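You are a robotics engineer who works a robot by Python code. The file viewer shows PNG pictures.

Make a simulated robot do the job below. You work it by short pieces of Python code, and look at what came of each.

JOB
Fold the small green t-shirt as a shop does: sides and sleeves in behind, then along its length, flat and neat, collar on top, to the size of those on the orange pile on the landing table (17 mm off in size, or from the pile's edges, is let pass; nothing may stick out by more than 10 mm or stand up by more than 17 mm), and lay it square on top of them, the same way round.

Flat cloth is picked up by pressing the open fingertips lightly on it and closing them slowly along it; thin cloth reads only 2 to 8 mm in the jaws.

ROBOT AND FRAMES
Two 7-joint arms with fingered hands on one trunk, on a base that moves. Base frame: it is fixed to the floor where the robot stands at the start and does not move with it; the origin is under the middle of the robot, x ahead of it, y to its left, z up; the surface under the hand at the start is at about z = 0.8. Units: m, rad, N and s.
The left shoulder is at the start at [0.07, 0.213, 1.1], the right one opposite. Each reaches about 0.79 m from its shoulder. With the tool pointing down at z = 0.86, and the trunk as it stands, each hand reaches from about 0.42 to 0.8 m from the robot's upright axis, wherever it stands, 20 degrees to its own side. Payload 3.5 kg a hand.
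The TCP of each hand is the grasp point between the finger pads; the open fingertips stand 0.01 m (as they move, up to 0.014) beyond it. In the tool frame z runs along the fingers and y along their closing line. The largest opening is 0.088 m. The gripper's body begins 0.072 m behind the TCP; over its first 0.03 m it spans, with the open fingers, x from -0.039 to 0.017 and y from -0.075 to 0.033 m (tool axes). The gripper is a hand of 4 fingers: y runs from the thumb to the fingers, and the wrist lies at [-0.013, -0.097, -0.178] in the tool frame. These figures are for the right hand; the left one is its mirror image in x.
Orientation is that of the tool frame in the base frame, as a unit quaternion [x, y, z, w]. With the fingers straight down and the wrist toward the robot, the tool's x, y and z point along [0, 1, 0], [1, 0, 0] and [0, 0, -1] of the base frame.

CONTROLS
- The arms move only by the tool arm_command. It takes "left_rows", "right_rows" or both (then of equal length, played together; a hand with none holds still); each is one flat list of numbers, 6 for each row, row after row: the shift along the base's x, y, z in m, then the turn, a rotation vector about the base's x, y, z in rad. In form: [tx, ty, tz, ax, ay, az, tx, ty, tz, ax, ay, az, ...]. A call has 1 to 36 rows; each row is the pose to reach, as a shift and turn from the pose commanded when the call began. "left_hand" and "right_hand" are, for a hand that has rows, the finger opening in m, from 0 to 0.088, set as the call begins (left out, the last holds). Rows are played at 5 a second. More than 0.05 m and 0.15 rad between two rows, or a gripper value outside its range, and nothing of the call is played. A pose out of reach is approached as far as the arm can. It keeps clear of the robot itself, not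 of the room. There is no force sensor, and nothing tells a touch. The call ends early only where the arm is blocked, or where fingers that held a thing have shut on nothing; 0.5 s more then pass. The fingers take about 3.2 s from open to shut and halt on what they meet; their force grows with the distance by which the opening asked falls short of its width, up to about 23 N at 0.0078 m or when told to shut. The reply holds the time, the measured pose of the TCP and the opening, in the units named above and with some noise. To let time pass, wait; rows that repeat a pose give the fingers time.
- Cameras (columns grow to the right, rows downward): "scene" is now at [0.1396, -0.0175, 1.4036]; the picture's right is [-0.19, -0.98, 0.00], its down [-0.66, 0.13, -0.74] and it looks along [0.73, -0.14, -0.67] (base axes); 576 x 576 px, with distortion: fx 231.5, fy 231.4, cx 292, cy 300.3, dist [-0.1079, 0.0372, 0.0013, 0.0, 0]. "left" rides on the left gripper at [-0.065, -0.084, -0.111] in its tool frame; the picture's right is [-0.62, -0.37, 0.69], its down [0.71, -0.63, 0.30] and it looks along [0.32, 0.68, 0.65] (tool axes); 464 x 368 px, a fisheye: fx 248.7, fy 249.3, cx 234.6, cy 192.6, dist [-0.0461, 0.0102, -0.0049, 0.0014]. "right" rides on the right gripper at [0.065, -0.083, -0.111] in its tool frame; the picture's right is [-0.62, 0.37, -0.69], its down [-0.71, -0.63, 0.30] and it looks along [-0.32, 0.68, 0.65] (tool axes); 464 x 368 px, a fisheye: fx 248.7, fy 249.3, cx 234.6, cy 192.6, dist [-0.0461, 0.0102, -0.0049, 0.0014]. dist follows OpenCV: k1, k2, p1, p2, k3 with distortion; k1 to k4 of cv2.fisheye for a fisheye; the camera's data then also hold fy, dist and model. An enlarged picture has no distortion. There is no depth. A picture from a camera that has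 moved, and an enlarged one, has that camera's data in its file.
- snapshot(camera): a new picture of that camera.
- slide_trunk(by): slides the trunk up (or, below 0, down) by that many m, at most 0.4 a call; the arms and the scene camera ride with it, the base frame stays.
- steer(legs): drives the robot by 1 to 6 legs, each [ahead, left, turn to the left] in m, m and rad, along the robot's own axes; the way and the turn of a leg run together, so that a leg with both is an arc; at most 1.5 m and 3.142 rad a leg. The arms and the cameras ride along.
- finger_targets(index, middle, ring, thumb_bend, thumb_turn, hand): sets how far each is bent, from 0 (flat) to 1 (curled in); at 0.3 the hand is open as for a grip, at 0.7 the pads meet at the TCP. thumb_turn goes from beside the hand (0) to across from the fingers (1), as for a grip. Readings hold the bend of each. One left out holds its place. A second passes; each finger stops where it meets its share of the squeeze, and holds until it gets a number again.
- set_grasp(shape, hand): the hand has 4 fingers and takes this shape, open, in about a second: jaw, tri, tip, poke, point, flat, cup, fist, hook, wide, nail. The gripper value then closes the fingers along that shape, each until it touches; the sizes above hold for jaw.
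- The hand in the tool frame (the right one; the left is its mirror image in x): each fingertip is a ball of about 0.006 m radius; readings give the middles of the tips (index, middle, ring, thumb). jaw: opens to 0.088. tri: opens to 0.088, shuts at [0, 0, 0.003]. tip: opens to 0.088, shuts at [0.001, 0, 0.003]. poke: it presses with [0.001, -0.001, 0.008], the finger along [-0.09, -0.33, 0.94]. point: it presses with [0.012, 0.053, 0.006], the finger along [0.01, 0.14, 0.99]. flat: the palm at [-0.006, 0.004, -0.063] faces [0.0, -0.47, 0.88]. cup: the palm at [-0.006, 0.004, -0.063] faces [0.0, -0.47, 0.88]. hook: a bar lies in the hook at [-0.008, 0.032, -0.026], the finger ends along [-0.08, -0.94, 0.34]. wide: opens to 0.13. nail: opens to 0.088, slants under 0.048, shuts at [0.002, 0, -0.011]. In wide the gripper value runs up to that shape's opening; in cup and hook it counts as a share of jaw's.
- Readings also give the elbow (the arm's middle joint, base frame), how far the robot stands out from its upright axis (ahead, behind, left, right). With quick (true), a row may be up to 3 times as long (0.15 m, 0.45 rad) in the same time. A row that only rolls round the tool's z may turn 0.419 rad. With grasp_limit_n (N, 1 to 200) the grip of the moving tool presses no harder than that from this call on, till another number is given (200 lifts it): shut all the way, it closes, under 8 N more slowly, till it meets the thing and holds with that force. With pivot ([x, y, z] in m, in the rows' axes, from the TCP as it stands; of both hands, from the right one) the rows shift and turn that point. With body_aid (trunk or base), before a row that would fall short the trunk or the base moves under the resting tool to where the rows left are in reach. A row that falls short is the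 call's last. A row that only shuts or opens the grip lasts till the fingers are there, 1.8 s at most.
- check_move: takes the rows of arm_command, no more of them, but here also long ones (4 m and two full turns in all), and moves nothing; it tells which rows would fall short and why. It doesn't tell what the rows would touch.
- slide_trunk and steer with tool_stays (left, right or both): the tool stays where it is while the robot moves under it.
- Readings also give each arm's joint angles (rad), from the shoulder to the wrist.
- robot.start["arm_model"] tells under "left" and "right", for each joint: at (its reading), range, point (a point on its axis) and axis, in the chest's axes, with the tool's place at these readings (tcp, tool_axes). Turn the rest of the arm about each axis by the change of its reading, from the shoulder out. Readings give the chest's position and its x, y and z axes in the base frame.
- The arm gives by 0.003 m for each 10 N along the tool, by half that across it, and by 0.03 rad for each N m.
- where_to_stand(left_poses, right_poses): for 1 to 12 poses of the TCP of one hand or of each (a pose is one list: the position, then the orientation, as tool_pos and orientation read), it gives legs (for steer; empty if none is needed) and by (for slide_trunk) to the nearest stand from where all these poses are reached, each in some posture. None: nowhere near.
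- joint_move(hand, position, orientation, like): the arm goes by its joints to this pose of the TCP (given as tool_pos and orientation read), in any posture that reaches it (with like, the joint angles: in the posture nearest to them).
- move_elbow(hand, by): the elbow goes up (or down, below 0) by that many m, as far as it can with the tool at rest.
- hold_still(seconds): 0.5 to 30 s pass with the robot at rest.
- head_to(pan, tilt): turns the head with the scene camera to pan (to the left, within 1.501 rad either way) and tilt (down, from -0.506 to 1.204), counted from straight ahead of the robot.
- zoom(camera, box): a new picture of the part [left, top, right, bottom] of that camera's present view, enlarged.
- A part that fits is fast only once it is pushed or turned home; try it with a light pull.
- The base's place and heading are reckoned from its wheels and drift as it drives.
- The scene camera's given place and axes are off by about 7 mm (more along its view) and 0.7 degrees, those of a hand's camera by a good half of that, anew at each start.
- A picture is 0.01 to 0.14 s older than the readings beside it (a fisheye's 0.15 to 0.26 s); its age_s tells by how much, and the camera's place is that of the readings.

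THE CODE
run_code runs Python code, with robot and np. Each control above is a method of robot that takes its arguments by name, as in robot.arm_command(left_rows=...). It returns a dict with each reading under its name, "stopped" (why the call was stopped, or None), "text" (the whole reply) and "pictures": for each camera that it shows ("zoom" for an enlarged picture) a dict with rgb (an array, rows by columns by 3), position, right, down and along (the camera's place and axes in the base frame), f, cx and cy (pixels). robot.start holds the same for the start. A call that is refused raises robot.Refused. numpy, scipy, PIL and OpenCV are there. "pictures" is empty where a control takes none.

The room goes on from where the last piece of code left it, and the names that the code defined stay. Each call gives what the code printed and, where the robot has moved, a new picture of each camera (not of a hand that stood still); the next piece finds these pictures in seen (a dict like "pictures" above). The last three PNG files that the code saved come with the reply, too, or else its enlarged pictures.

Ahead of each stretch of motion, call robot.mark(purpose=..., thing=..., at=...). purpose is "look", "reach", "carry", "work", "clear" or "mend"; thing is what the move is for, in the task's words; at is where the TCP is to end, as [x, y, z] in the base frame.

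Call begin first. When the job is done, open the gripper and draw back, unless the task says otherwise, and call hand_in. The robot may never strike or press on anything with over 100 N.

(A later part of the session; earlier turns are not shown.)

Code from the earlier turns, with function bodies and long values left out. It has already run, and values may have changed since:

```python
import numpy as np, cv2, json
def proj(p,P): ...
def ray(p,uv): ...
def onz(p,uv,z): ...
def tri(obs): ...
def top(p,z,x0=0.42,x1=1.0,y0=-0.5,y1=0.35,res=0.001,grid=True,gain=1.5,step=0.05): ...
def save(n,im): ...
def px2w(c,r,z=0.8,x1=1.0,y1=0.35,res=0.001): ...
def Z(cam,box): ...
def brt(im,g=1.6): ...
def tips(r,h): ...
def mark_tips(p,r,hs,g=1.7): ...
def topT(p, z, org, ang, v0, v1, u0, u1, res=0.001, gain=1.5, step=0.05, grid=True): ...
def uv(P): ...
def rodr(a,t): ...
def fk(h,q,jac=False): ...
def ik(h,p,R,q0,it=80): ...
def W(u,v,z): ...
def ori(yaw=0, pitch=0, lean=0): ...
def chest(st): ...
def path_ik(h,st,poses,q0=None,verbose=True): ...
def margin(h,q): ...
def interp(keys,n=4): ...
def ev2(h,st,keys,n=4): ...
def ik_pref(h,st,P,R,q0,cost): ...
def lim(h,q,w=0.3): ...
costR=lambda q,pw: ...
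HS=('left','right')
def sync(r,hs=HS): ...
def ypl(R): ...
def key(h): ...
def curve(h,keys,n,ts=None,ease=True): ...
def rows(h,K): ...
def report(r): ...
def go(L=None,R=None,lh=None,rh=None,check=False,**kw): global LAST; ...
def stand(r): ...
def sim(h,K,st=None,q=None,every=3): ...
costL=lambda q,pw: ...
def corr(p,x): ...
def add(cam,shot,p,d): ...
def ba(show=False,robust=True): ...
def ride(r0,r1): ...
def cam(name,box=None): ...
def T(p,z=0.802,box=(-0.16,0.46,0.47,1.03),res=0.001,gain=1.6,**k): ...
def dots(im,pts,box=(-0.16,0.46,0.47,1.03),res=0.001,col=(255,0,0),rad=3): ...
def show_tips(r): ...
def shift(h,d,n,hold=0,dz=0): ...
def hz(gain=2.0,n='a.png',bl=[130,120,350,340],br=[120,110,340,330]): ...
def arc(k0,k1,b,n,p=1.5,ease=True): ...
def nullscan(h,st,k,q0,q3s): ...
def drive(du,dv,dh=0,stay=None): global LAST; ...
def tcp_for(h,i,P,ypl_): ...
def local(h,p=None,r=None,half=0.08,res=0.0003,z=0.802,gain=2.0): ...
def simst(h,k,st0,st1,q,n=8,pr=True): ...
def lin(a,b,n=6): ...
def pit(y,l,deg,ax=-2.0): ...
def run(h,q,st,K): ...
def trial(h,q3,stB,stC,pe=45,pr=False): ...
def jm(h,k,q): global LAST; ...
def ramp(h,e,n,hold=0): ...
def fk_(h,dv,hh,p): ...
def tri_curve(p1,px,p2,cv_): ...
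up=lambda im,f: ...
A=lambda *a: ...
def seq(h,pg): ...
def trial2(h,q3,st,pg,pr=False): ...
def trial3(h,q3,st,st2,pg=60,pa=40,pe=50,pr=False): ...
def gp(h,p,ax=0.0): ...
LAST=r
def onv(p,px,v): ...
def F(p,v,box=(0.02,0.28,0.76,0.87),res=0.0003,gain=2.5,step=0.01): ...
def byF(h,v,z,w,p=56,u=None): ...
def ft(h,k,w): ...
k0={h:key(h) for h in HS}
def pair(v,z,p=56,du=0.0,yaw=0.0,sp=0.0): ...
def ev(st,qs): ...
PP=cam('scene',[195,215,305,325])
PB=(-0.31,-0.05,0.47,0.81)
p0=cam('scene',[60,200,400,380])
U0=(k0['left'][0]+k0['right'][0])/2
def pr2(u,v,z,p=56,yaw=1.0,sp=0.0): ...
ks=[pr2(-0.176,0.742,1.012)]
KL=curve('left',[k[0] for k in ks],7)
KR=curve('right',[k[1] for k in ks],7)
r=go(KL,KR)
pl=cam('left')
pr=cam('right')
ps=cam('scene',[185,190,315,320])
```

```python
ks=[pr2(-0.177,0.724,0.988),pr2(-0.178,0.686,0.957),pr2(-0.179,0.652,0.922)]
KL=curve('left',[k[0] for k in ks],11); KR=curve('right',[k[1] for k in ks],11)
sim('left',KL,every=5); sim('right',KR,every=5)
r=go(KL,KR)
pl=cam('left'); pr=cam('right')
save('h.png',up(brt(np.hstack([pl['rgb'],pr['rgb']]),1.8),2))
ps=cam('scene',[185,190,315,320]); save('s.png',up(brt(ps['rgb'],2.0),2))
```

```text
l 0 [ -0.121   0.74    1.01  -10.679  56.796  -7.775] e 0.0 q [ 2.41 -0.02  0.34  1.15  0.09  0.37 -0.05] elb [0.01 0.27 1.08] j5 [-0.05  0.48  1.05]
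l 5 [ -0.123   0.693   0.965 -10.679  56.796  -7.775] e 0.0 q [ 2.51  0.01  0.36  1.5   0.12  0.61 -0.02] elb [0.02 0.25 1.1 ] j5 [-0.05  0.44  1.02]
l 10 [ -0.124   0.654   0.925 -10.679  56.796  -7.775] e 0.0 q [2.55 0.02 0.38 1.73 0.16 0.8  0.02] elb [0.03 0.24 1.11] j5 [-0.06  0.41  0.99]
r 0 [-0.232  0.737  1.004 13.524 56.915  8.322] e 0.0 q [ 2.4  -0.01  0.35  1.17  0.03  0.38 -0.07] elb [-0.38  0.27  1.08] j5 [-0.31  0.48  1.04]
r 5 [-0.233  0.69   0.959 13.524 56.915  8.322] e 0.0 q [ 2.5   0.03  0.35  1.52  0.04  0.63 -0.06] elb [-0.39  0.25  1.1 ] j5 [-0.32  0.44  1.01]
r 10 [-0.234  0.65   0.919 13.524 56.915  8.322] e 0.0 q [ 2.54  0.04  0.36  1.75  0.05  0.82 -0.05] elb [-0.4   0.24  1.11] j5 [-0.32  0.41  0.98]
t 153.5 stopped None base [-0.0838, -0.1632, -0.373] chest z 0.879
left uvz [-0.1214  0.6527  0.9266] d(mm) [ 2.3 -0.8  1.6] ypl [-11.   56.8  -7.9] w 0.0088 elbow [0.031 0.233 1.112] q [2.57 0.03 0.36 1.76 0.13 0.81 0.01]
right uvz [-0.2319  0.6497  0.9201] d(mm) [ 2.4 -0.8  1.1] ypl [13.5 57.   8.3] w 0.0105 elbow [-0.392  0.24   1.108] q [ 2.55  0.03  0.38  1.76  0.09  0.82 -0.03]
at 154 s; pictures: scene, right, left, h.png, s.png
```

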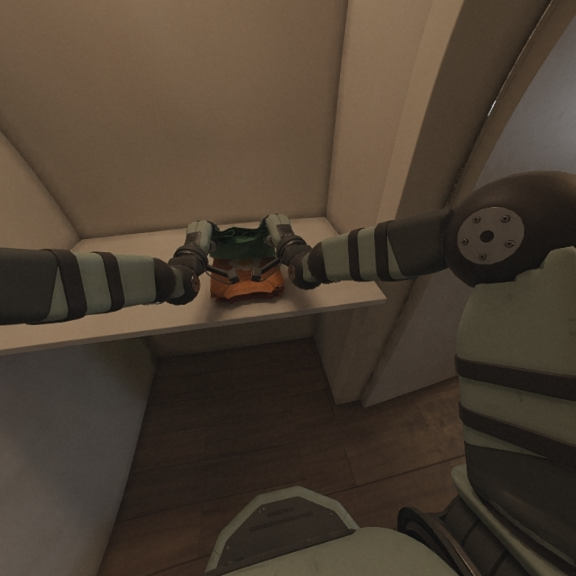

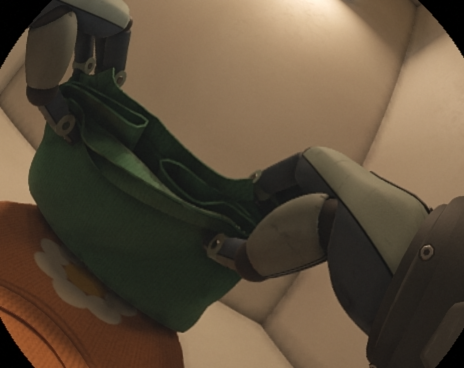

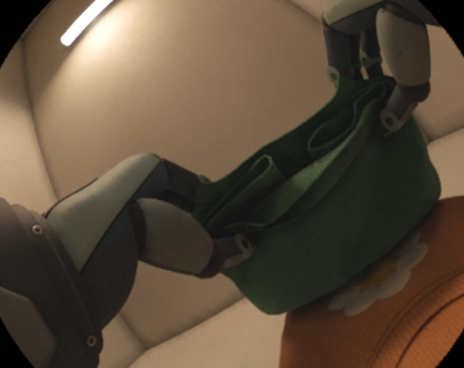

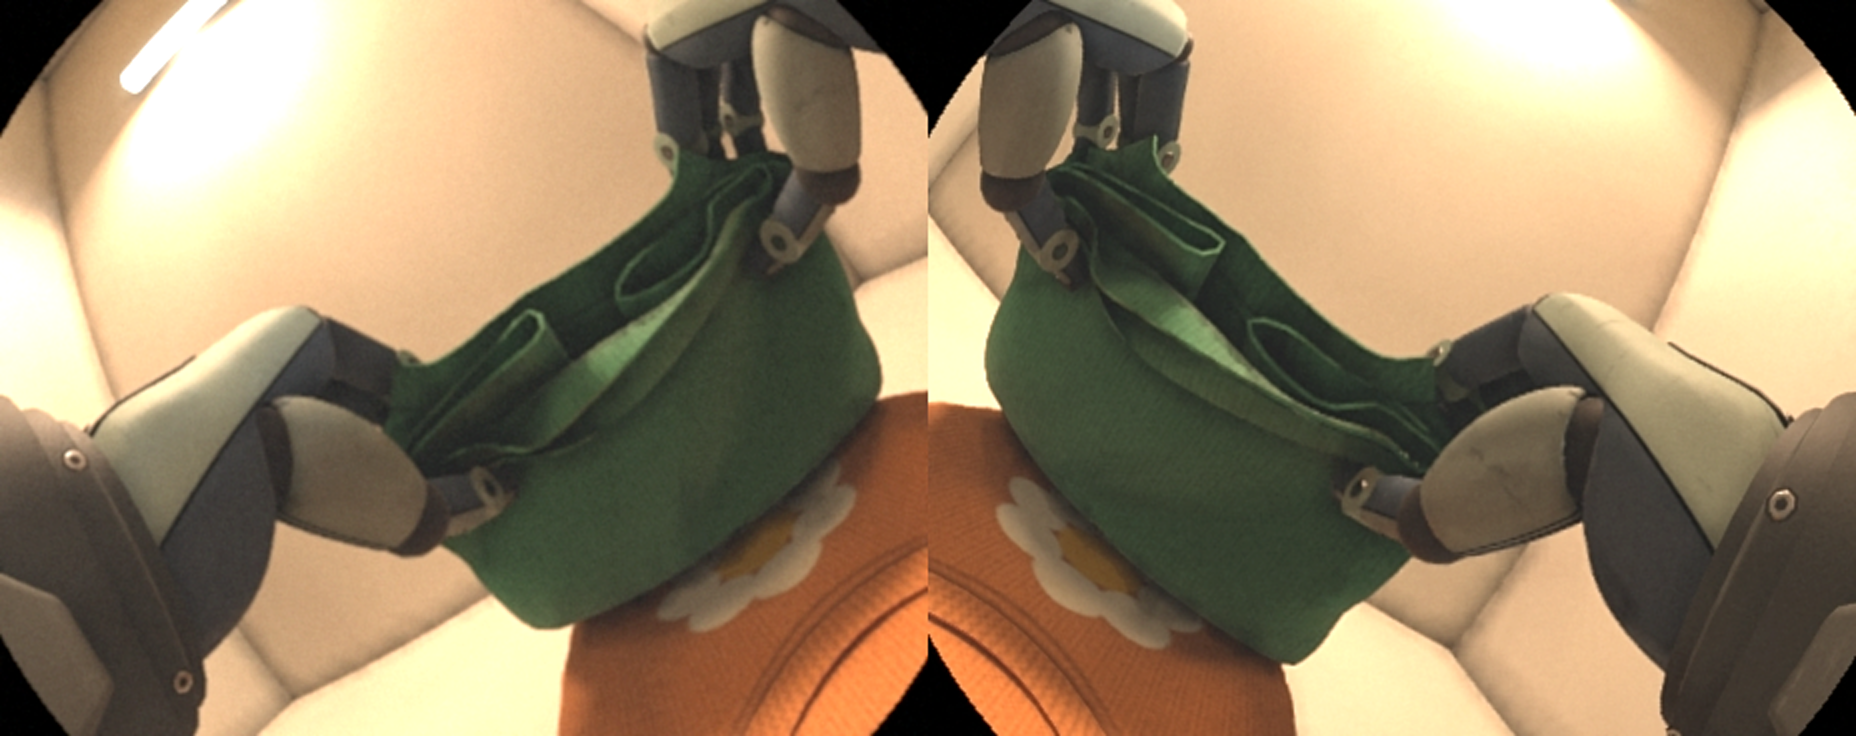

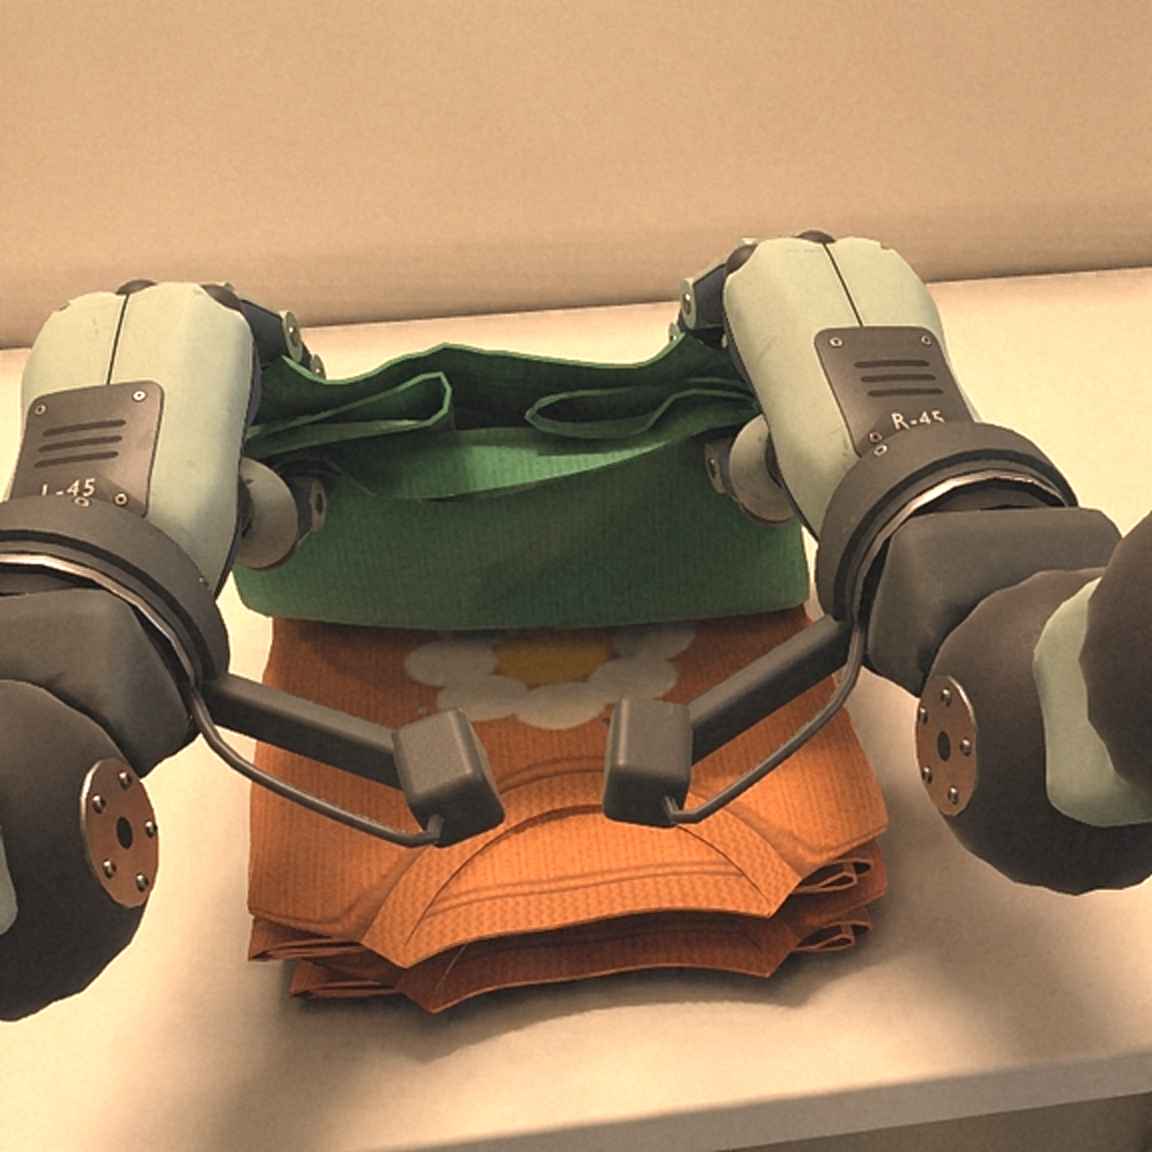

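```python
B=(-0.30,-0.06,0.54,0.76)
ims=[T(p,0.832,box=B,res=0.0005,step=0.02,gain=2.2) for p in (ps,pl,pr)]
save('t.png',np.hstack(ims))
# flower near-petal tip, collar seam apex
for obs in ([(ps,(281,364)),(pl,(406,290)),(pr,(63,290))],):
    X,e=tri(obs); print(uv(X).round(4),e)
```

```text
[-0.1805  0.6112  0.8499] [0.0026, 0.0019, 0.0017]
at 154 s; pictures: t.png
```

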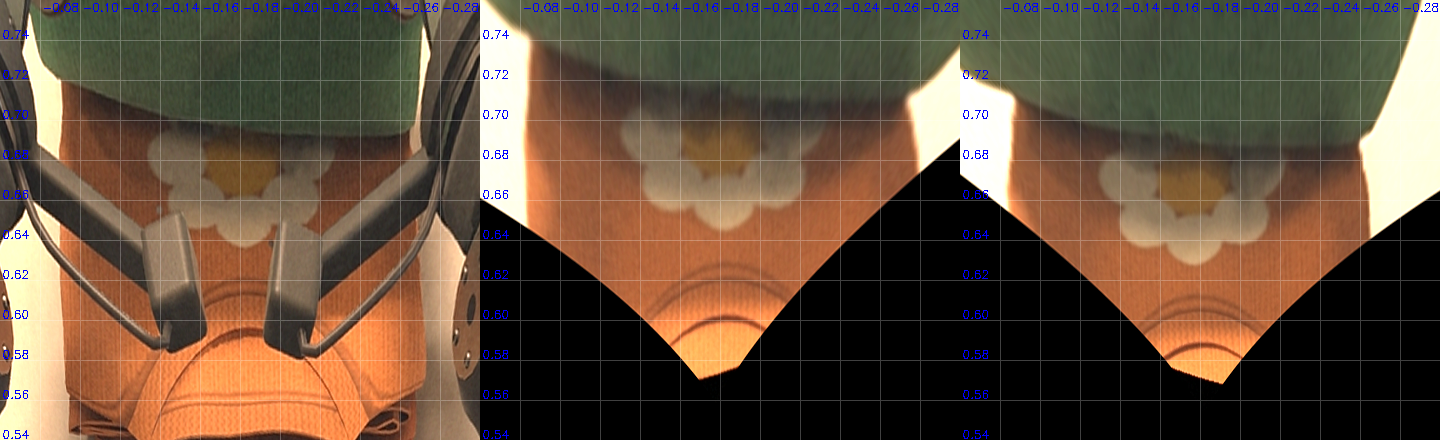

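```python
ks=[pr2(-0.183,0.622,0.892,yaw=0.7),pr2(-0.185,0.598,0.866,yaw=0.5)]
KL=curve('left',[k[0] for k in ks],8); KR=curve('right',[k[1] for k in ks],8)
sim('left',KL,every=8); sim('right',KR,every=8)
r=go(KL,KR)
pl=cam('left'); pr=cam('right')
save('h.png',up(brt(np.hstack([pl['rgb'],pr['rgb']]),1.8),2))
ps=cam('scene',[185,200,315,330]); save('s.png',up(brt(ps['rgb'],2.0),2))
```

```text
l 0 [ -0.124   0.65    0.921 -10.72   56.796  -7.775] e 0.0 q [2.55 0.02 0.38 1.75 0.17 0.82 0.02] elb [0.03 0.24 1.11] j5 [-0.06  0.4   0.98]
l 7 [ -0.13    0.6     0.869 -11.179  56.796  -7.775] e 0.0 q [2.52 0.03 0.45 1.98 0.3  1.06 0.11] elb [0.03 0.24 1.1 ] j5 [-0.07  0.37  0.94]
r 0 [-0.235  0.647  0.915 13.483 56.915  8.322] e 0.0 q [ 2.54  0.04  0.35  1.77  0.06  0.84 -0.04] elb [-0.4   0.24  1.11] j5 [-0.32  0.41  0.98]
r 7 [-0.24   0.596  0.863 13.024 56.915  8.322] e 0.0 q [ 2.53  0.05  0.37  2.01  0.1   1.09 -0.01] elb [-0.4   0.24  1.1 ] j5 [-0.32  0.37  0.94]
t 155.6 stopped None base [-0.0838, -0.1632, -0.373] chest z 0.879
left uvz [-0.1283  0.5979  0.8699] d(mm) [ 1.4 -2.1  0.9] ypl [-11.   56.7  -7.9] w 0.0088 elbow [0.031 0.24  1.107] q [2.54 0.04 0.44 2.   0.29 1.07 0.1 ]
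right uvz [-0.2386  0.5948  0.8646] d(mm) [ 1.7 -1.2  1.6] ypl [13.1 57.   8.3] w 0.0105 elbow [-0.4    0.242  1.106] q [2.53 0.05 0.41 2.02 0.16 1.09 0.01]
at 156 s; pictures: scene, right, left, h.png, s.png
```

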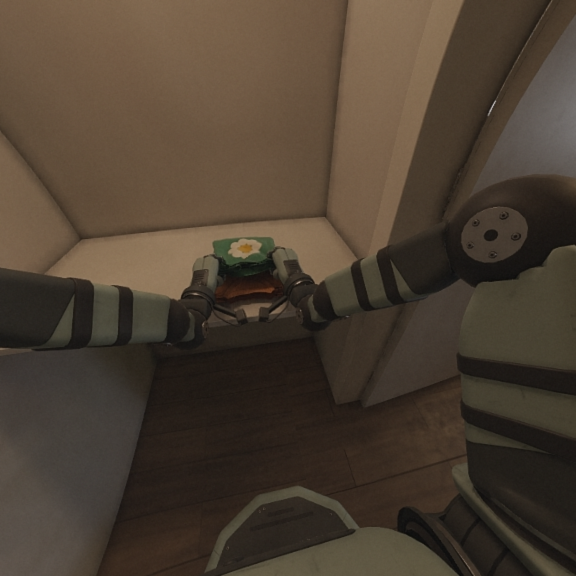

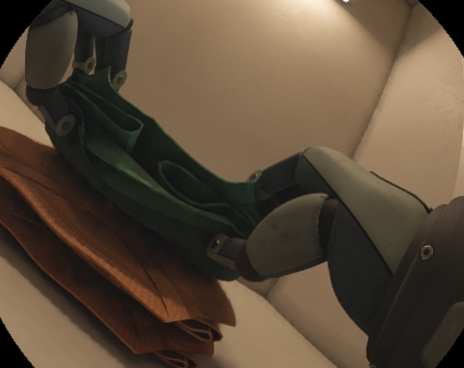

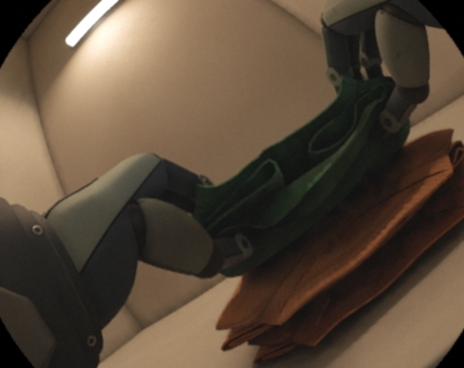

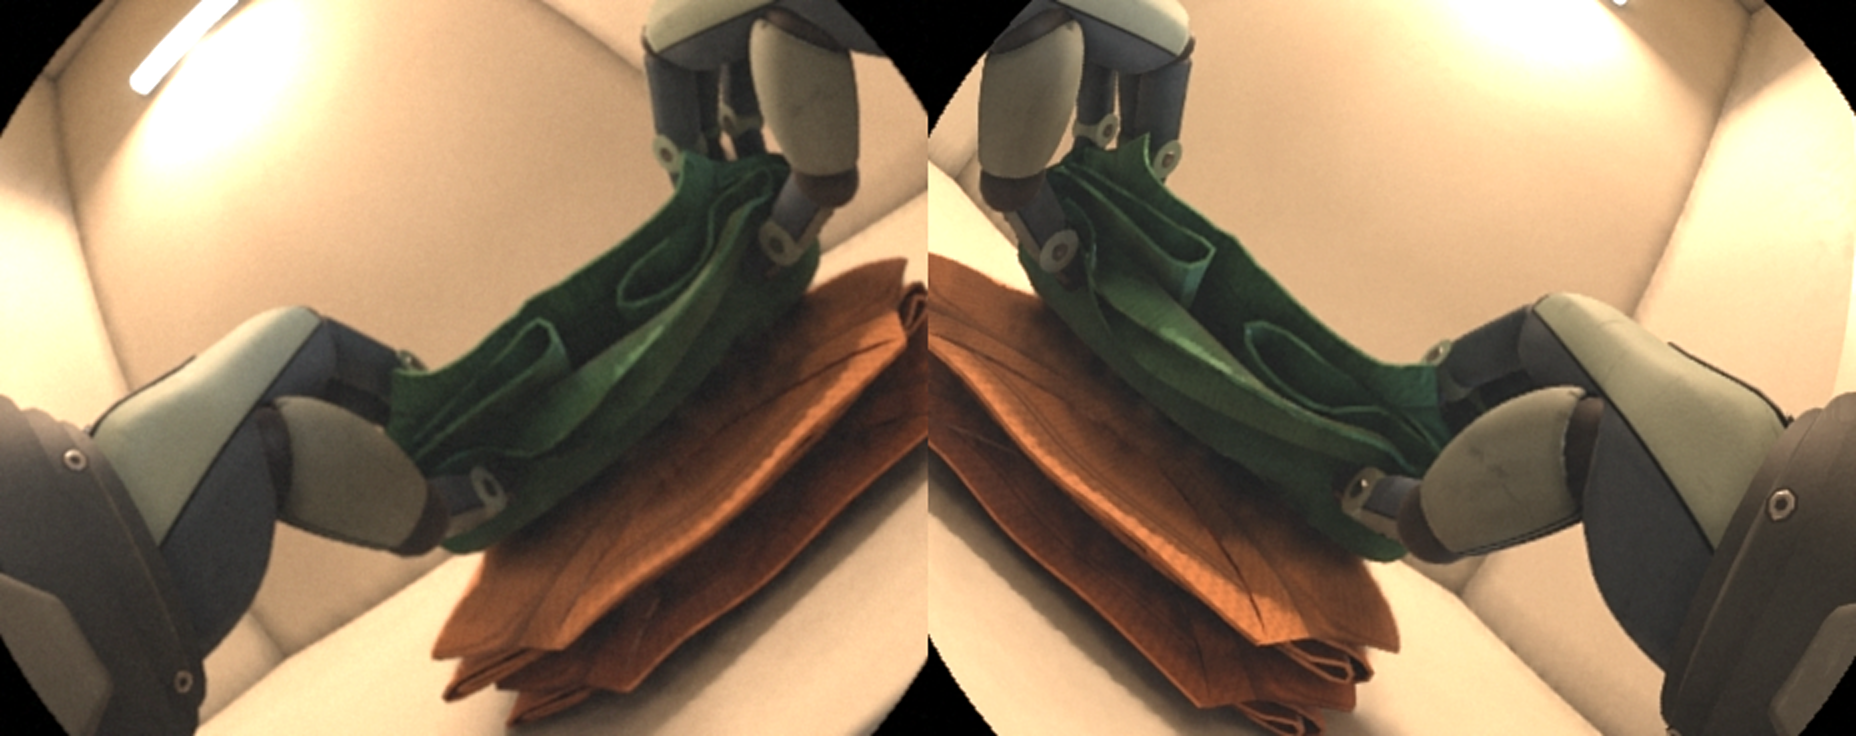

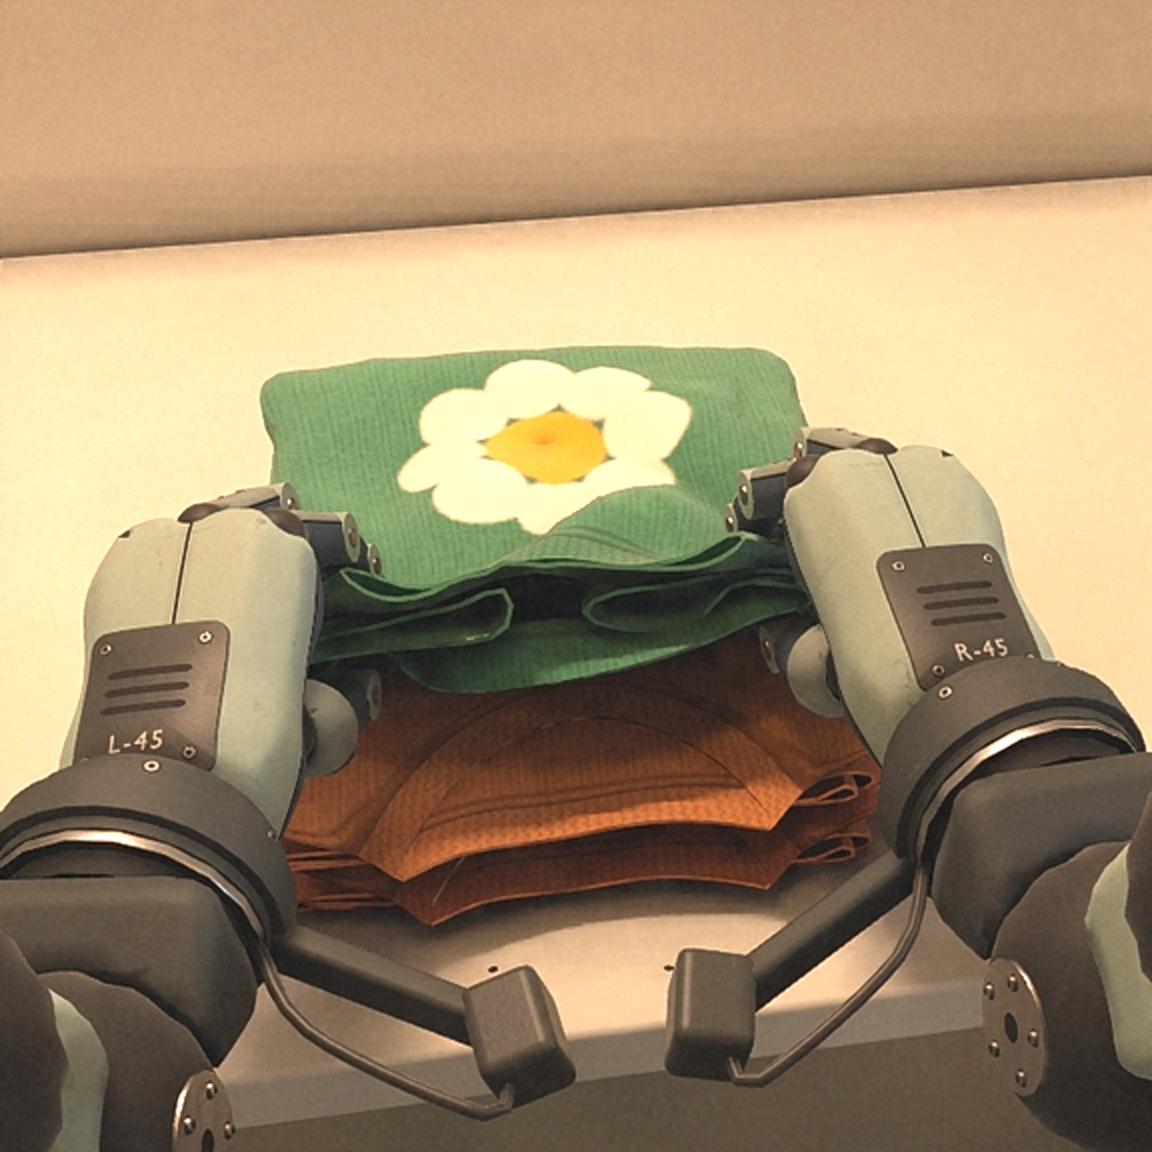

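```python
feat={'Ltip':[(ps,(403/2,880/2)),(pl,(630/2,690/2))],}
# top shirt: left collar tip, right collar tip, left shoulder, right shoulder
for n,obs in {'Ltip':[(ps,(403/2,881/2)),(pl,(557/2,650/2))],'Rtip':[(ps,(773/2,829/2)),(pr,((1262-928)/2,643/2))],'Rtip2':[(ps,(773/2,829/2)),(pl,(900/2,310/2))],
  'Lsh':[(PP,(178/2,808/2)),(pl,(433/2,657/2))],'Rsh':[(PP,(942/2,714/2)),(pr,((1398-928)/2,651/2))],'Rsh2':[(PP,(942/2,714/2)),(pl,(906/2,259/2))],
  'Lhem':[(PP,(177/2,870/2)),(pl,(445/2,698/2))],'Ltip_low':[(ps,(436/2,924/2)),(pl,(630/2,692/2))],'Rtip_low':[(ps,(768/2,889/2)),(pr,((1228-928)/2,707/2))]}.items():
    X,e=tri(obs); print(n,uv(X).round(4),e)
# pile outline
hsv=cv2.cvtColor(PP['rgb'],cv2.COLOR_RGB2HSV)
pts=np.array([(204,412),(222,398),(340,381),(560,364),(780,343),(800,347),(860,490),(942,714),(835,775),(803,820),(640,811),(470,838),(363,881),(313,850),(178,808),(186,640)])/2
POUT=uv(onz(PP,pts,0.835))[:,:2]; print(POUT.round(3))
def ov(im,box,res,pts=None,col=(255,0,0)):
    pts=POUT if pts is None else pts
    q=np.c_[(box[1]-pts[:,0])/res,(box[3]-pts[:,1])/res].round().astype(np.int32); im=np.ascontiguousarray(im); cv2.polylines(im,[q],True,col,1); return im
save('t.png',np.hstack([ov(T(ps,z,box=PB,res=0.0004,step=0.02,gain=2.0),PB,0.0004) for z in (0.852,0.862)]))
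```

```text
Ltip [-0.1362  0.528   0.8349] [0.0003, 0.0003]
Rtip [-0.2353  0.5514  0.818 ] [0.0007, 0.0007]
Rtip2 [-0.2329  0.5328  0.8369] [0.0032, 0.0032]
Lsh [-0.0946  0.5605  0.8363] [0.0002, 0.0002]
Rsh [-0.2727  0.5723  0.828 ] [0.0002, 0.0002]
Rsh2 [-0.2706  0.5665  0.8348] [0.0019, 0.0019]
Lhem [-0.093   0.5524  0.826 ] [0.0008, 0.0008]
Ltip_low [-0.1419  0.5275  0.8188] [0.0004, 0.0004]
Rtip_low [-0.2328  0.5356  0.8081] [0.0011, 0.0011]
[[-0.089  0.741]
 [-0.094  0.748]
 [-0.127  0.751]
 [-0.19   0.749]
 [-0.254  0.749]
 [-0.26   0.746]
 [-0.266  0.665]
 [-0.271  0.564]
 [-0.243  0.546]
 [-0.234  0.531]
 [-0.198  0.541]
 [-0.159  0.539]
 [-0.136  0.529]
 [-0.125  0.542]
 [-0.094  0.562]
 [-0.092  0.629]]
at 156 s; pictures: t.png
```

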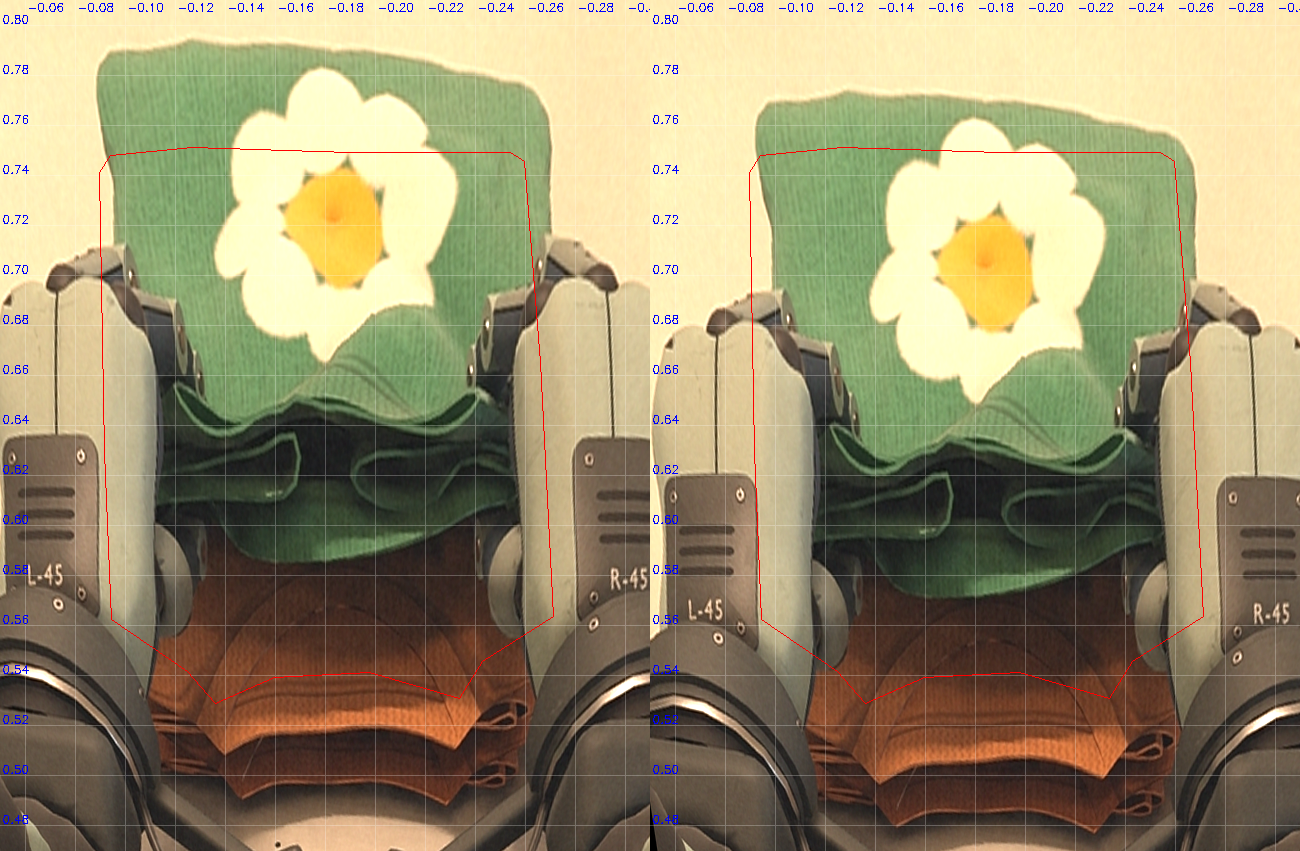

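```python
zl=cam('left',[170,60,420,310]); zr=cam('right',[30,60,280,310])
save('h.png',up(brt(np.hstack([zl['rgb'],zr['rgb']]),2.6),2))
FB=(-0.29,-0.07,0.80,0.91)
save('f.png',np.vstack([np.hstack([F(zl,v,box=FB,res=0.0003),F(zr,v,box=FB,res=0.0003)]) for v in (0.56,0.575)]))
for n,obs in {'Lkn':[(pl,(405/2,556/2)),(pr,((1012-928)/2,222/2))],'Rkn':[(pr,((1440-928)/2,564/2)),(pl,(832/2,207/2))]}.items():
    X,e=tri(obs); print(n,uv(X).round(4),e)
for h in HS: print(h,uv(tips(LAST,h)).round(3))
```

```text
Lkn [-0.0972  0.5806  0.8584] [0.0039, 0.0039]
Rkn [-0.2745  0.591   0.858 ] [0.0034, 0.0034]
left [[-0.133  0.606  0.878]
 [-0.12   0.608  0.875]
 [-0.105  0.605  0.871]
 [-0.13   0.594  0.864]]
right [[-0.233  0.603  0.873]
 [-0.248  0.605  0.871]
 [-0.262  0.603  0.865]
 [-0.237  0.592  0.859]]
at 156 s; pictures: h.png, f.png
```

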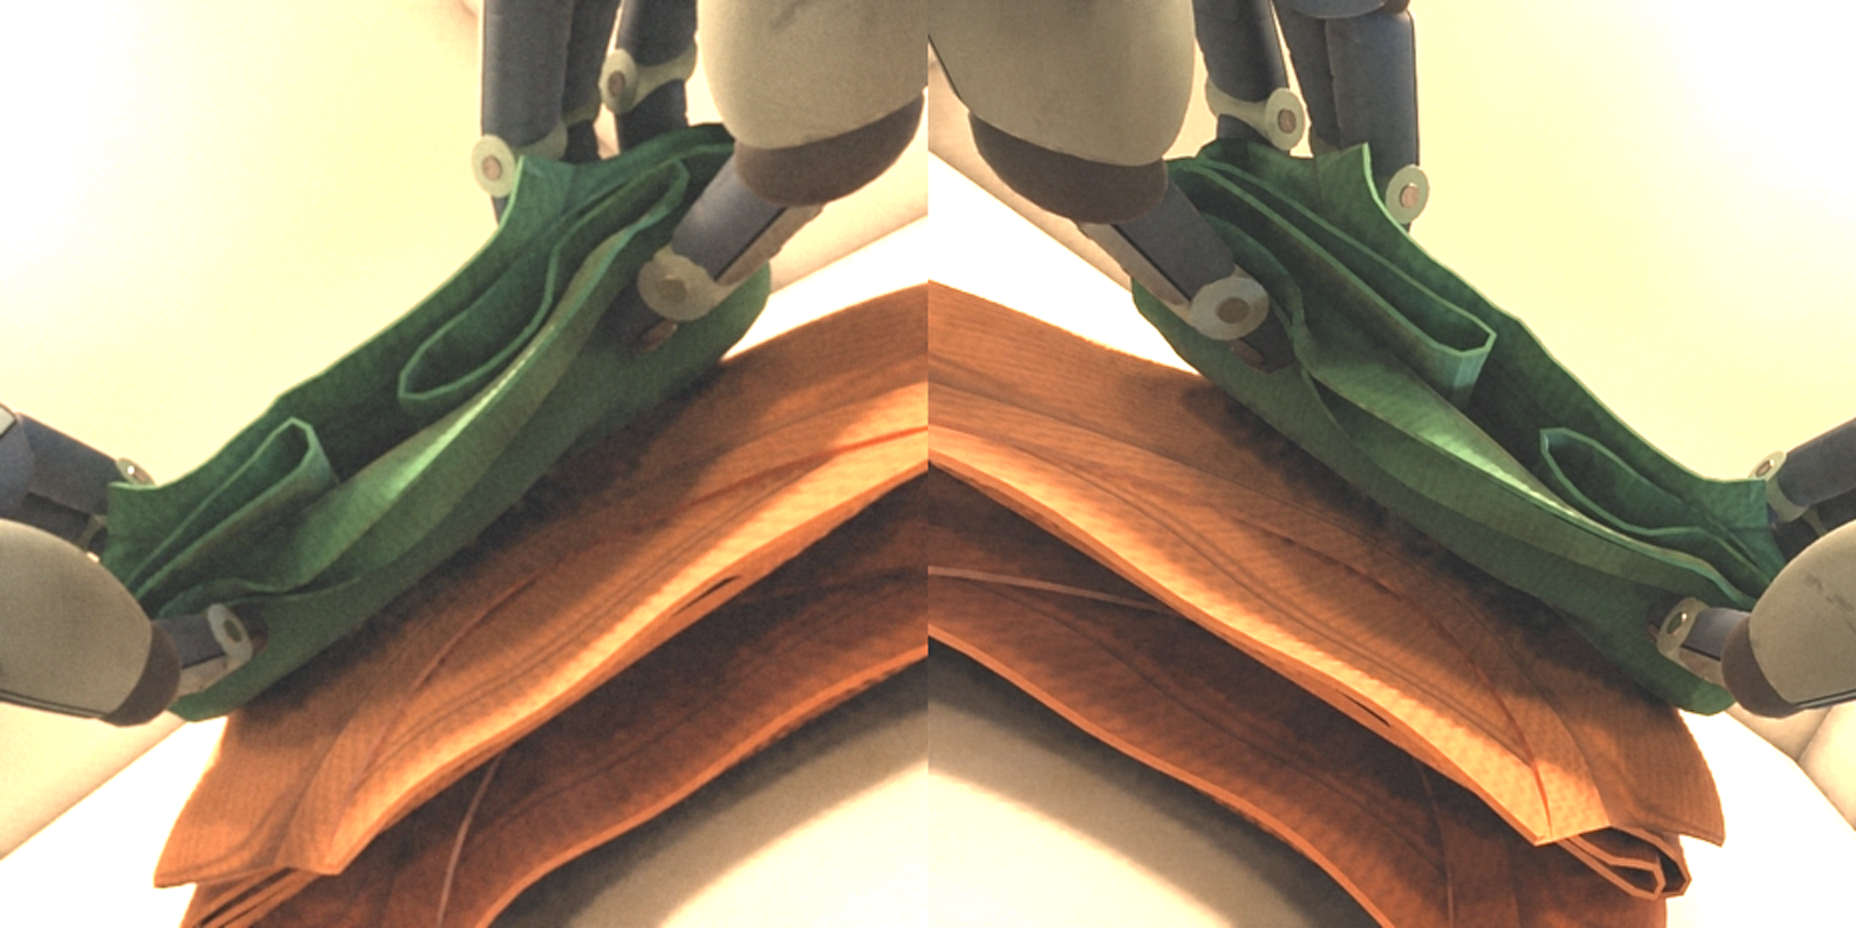

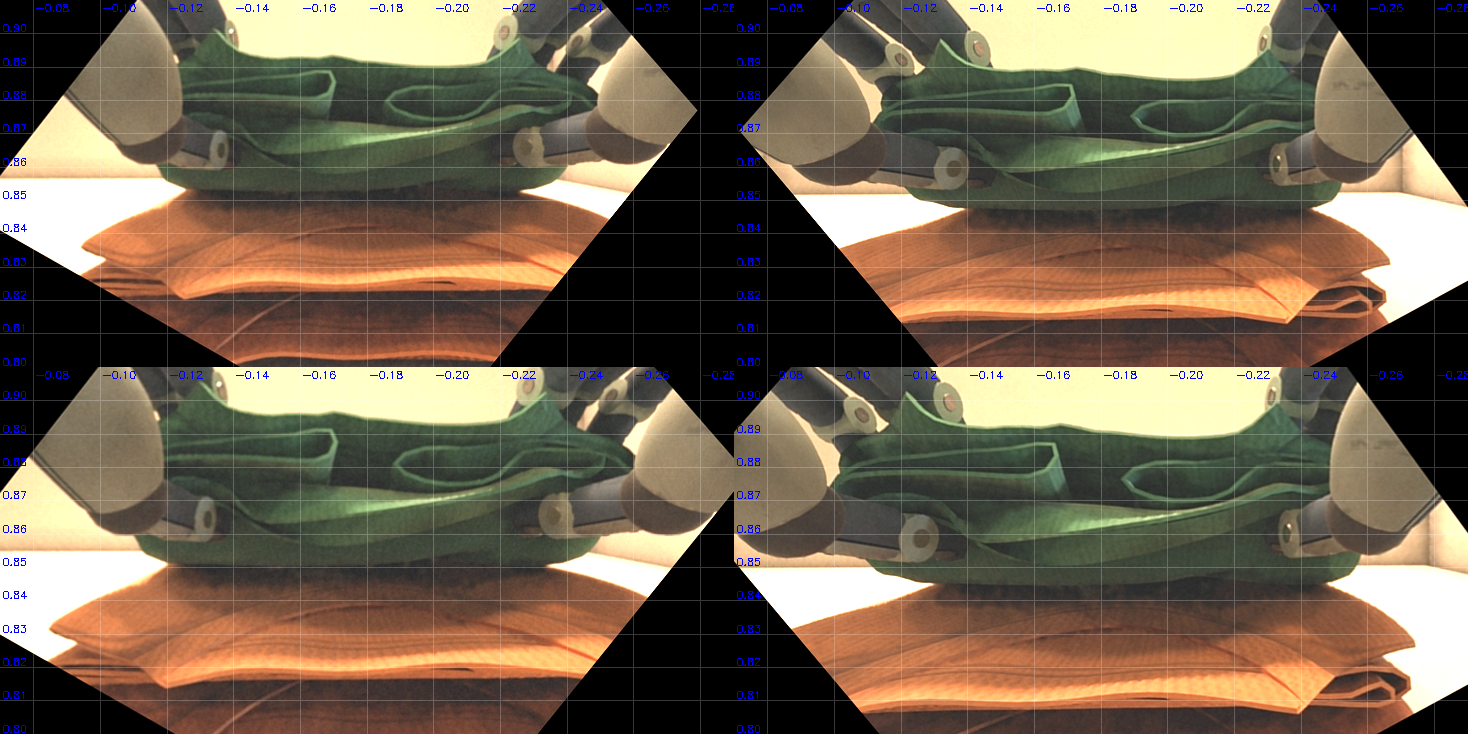

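```python
ks=[pr2(-0.1825,0.581,0.862,yaw=1.2),pr2(-0.1825,0.5805,0.851,yaw=1.2)]
KL=curve('left',[k[0] for k in ks],8); KR=curve('right',[k[1] for k in ks],8)
r=go(KL,KR)
zl=cam('left',[170,60,420,310]); zr=cam('right',[30,60,280,310])
save('h.png',up(brt(np.hstack([zl['rgb'],zr['rgb']]),2.6),2))
ps=cam('scene',[185,200,315,330]); save('s.png',up(brt(ps['rgb'],2.0),2))
save('t.png',np.hstack([ov(T(ps,z,box=PB,res=0.0004,step=0.02,gain=2.0),PB,0.0004) for z in (0.852,0.862)]))
```

```text
t 158.1 stopped None base [-0.0838, -0.1632, -0.373] chest z 0.879
left uvz [-0.1256  0.581   0.8554] d(mm) [ 1.6 -0.9  1.4] ypl [-10.5  56.8  -7.8] w 0.0088 elbow [0.04  0.247 1.101] q [2.5  0.08 0.5  2.07 0.42 1.15 0.16]
right uvz [-0.2352  0.5787  0.8492] d(mm) [ 2.6 -0.5  1.2] ypl [13.8 56.9  8.3] w 0.0088 elbow [-0.4    0.247  1.102] q [2.51 0.06 0.43 2.08 0.19 1.16 0.01]
at 158 s; pictures: scene, right, left, h.png, s.png, t.png
```

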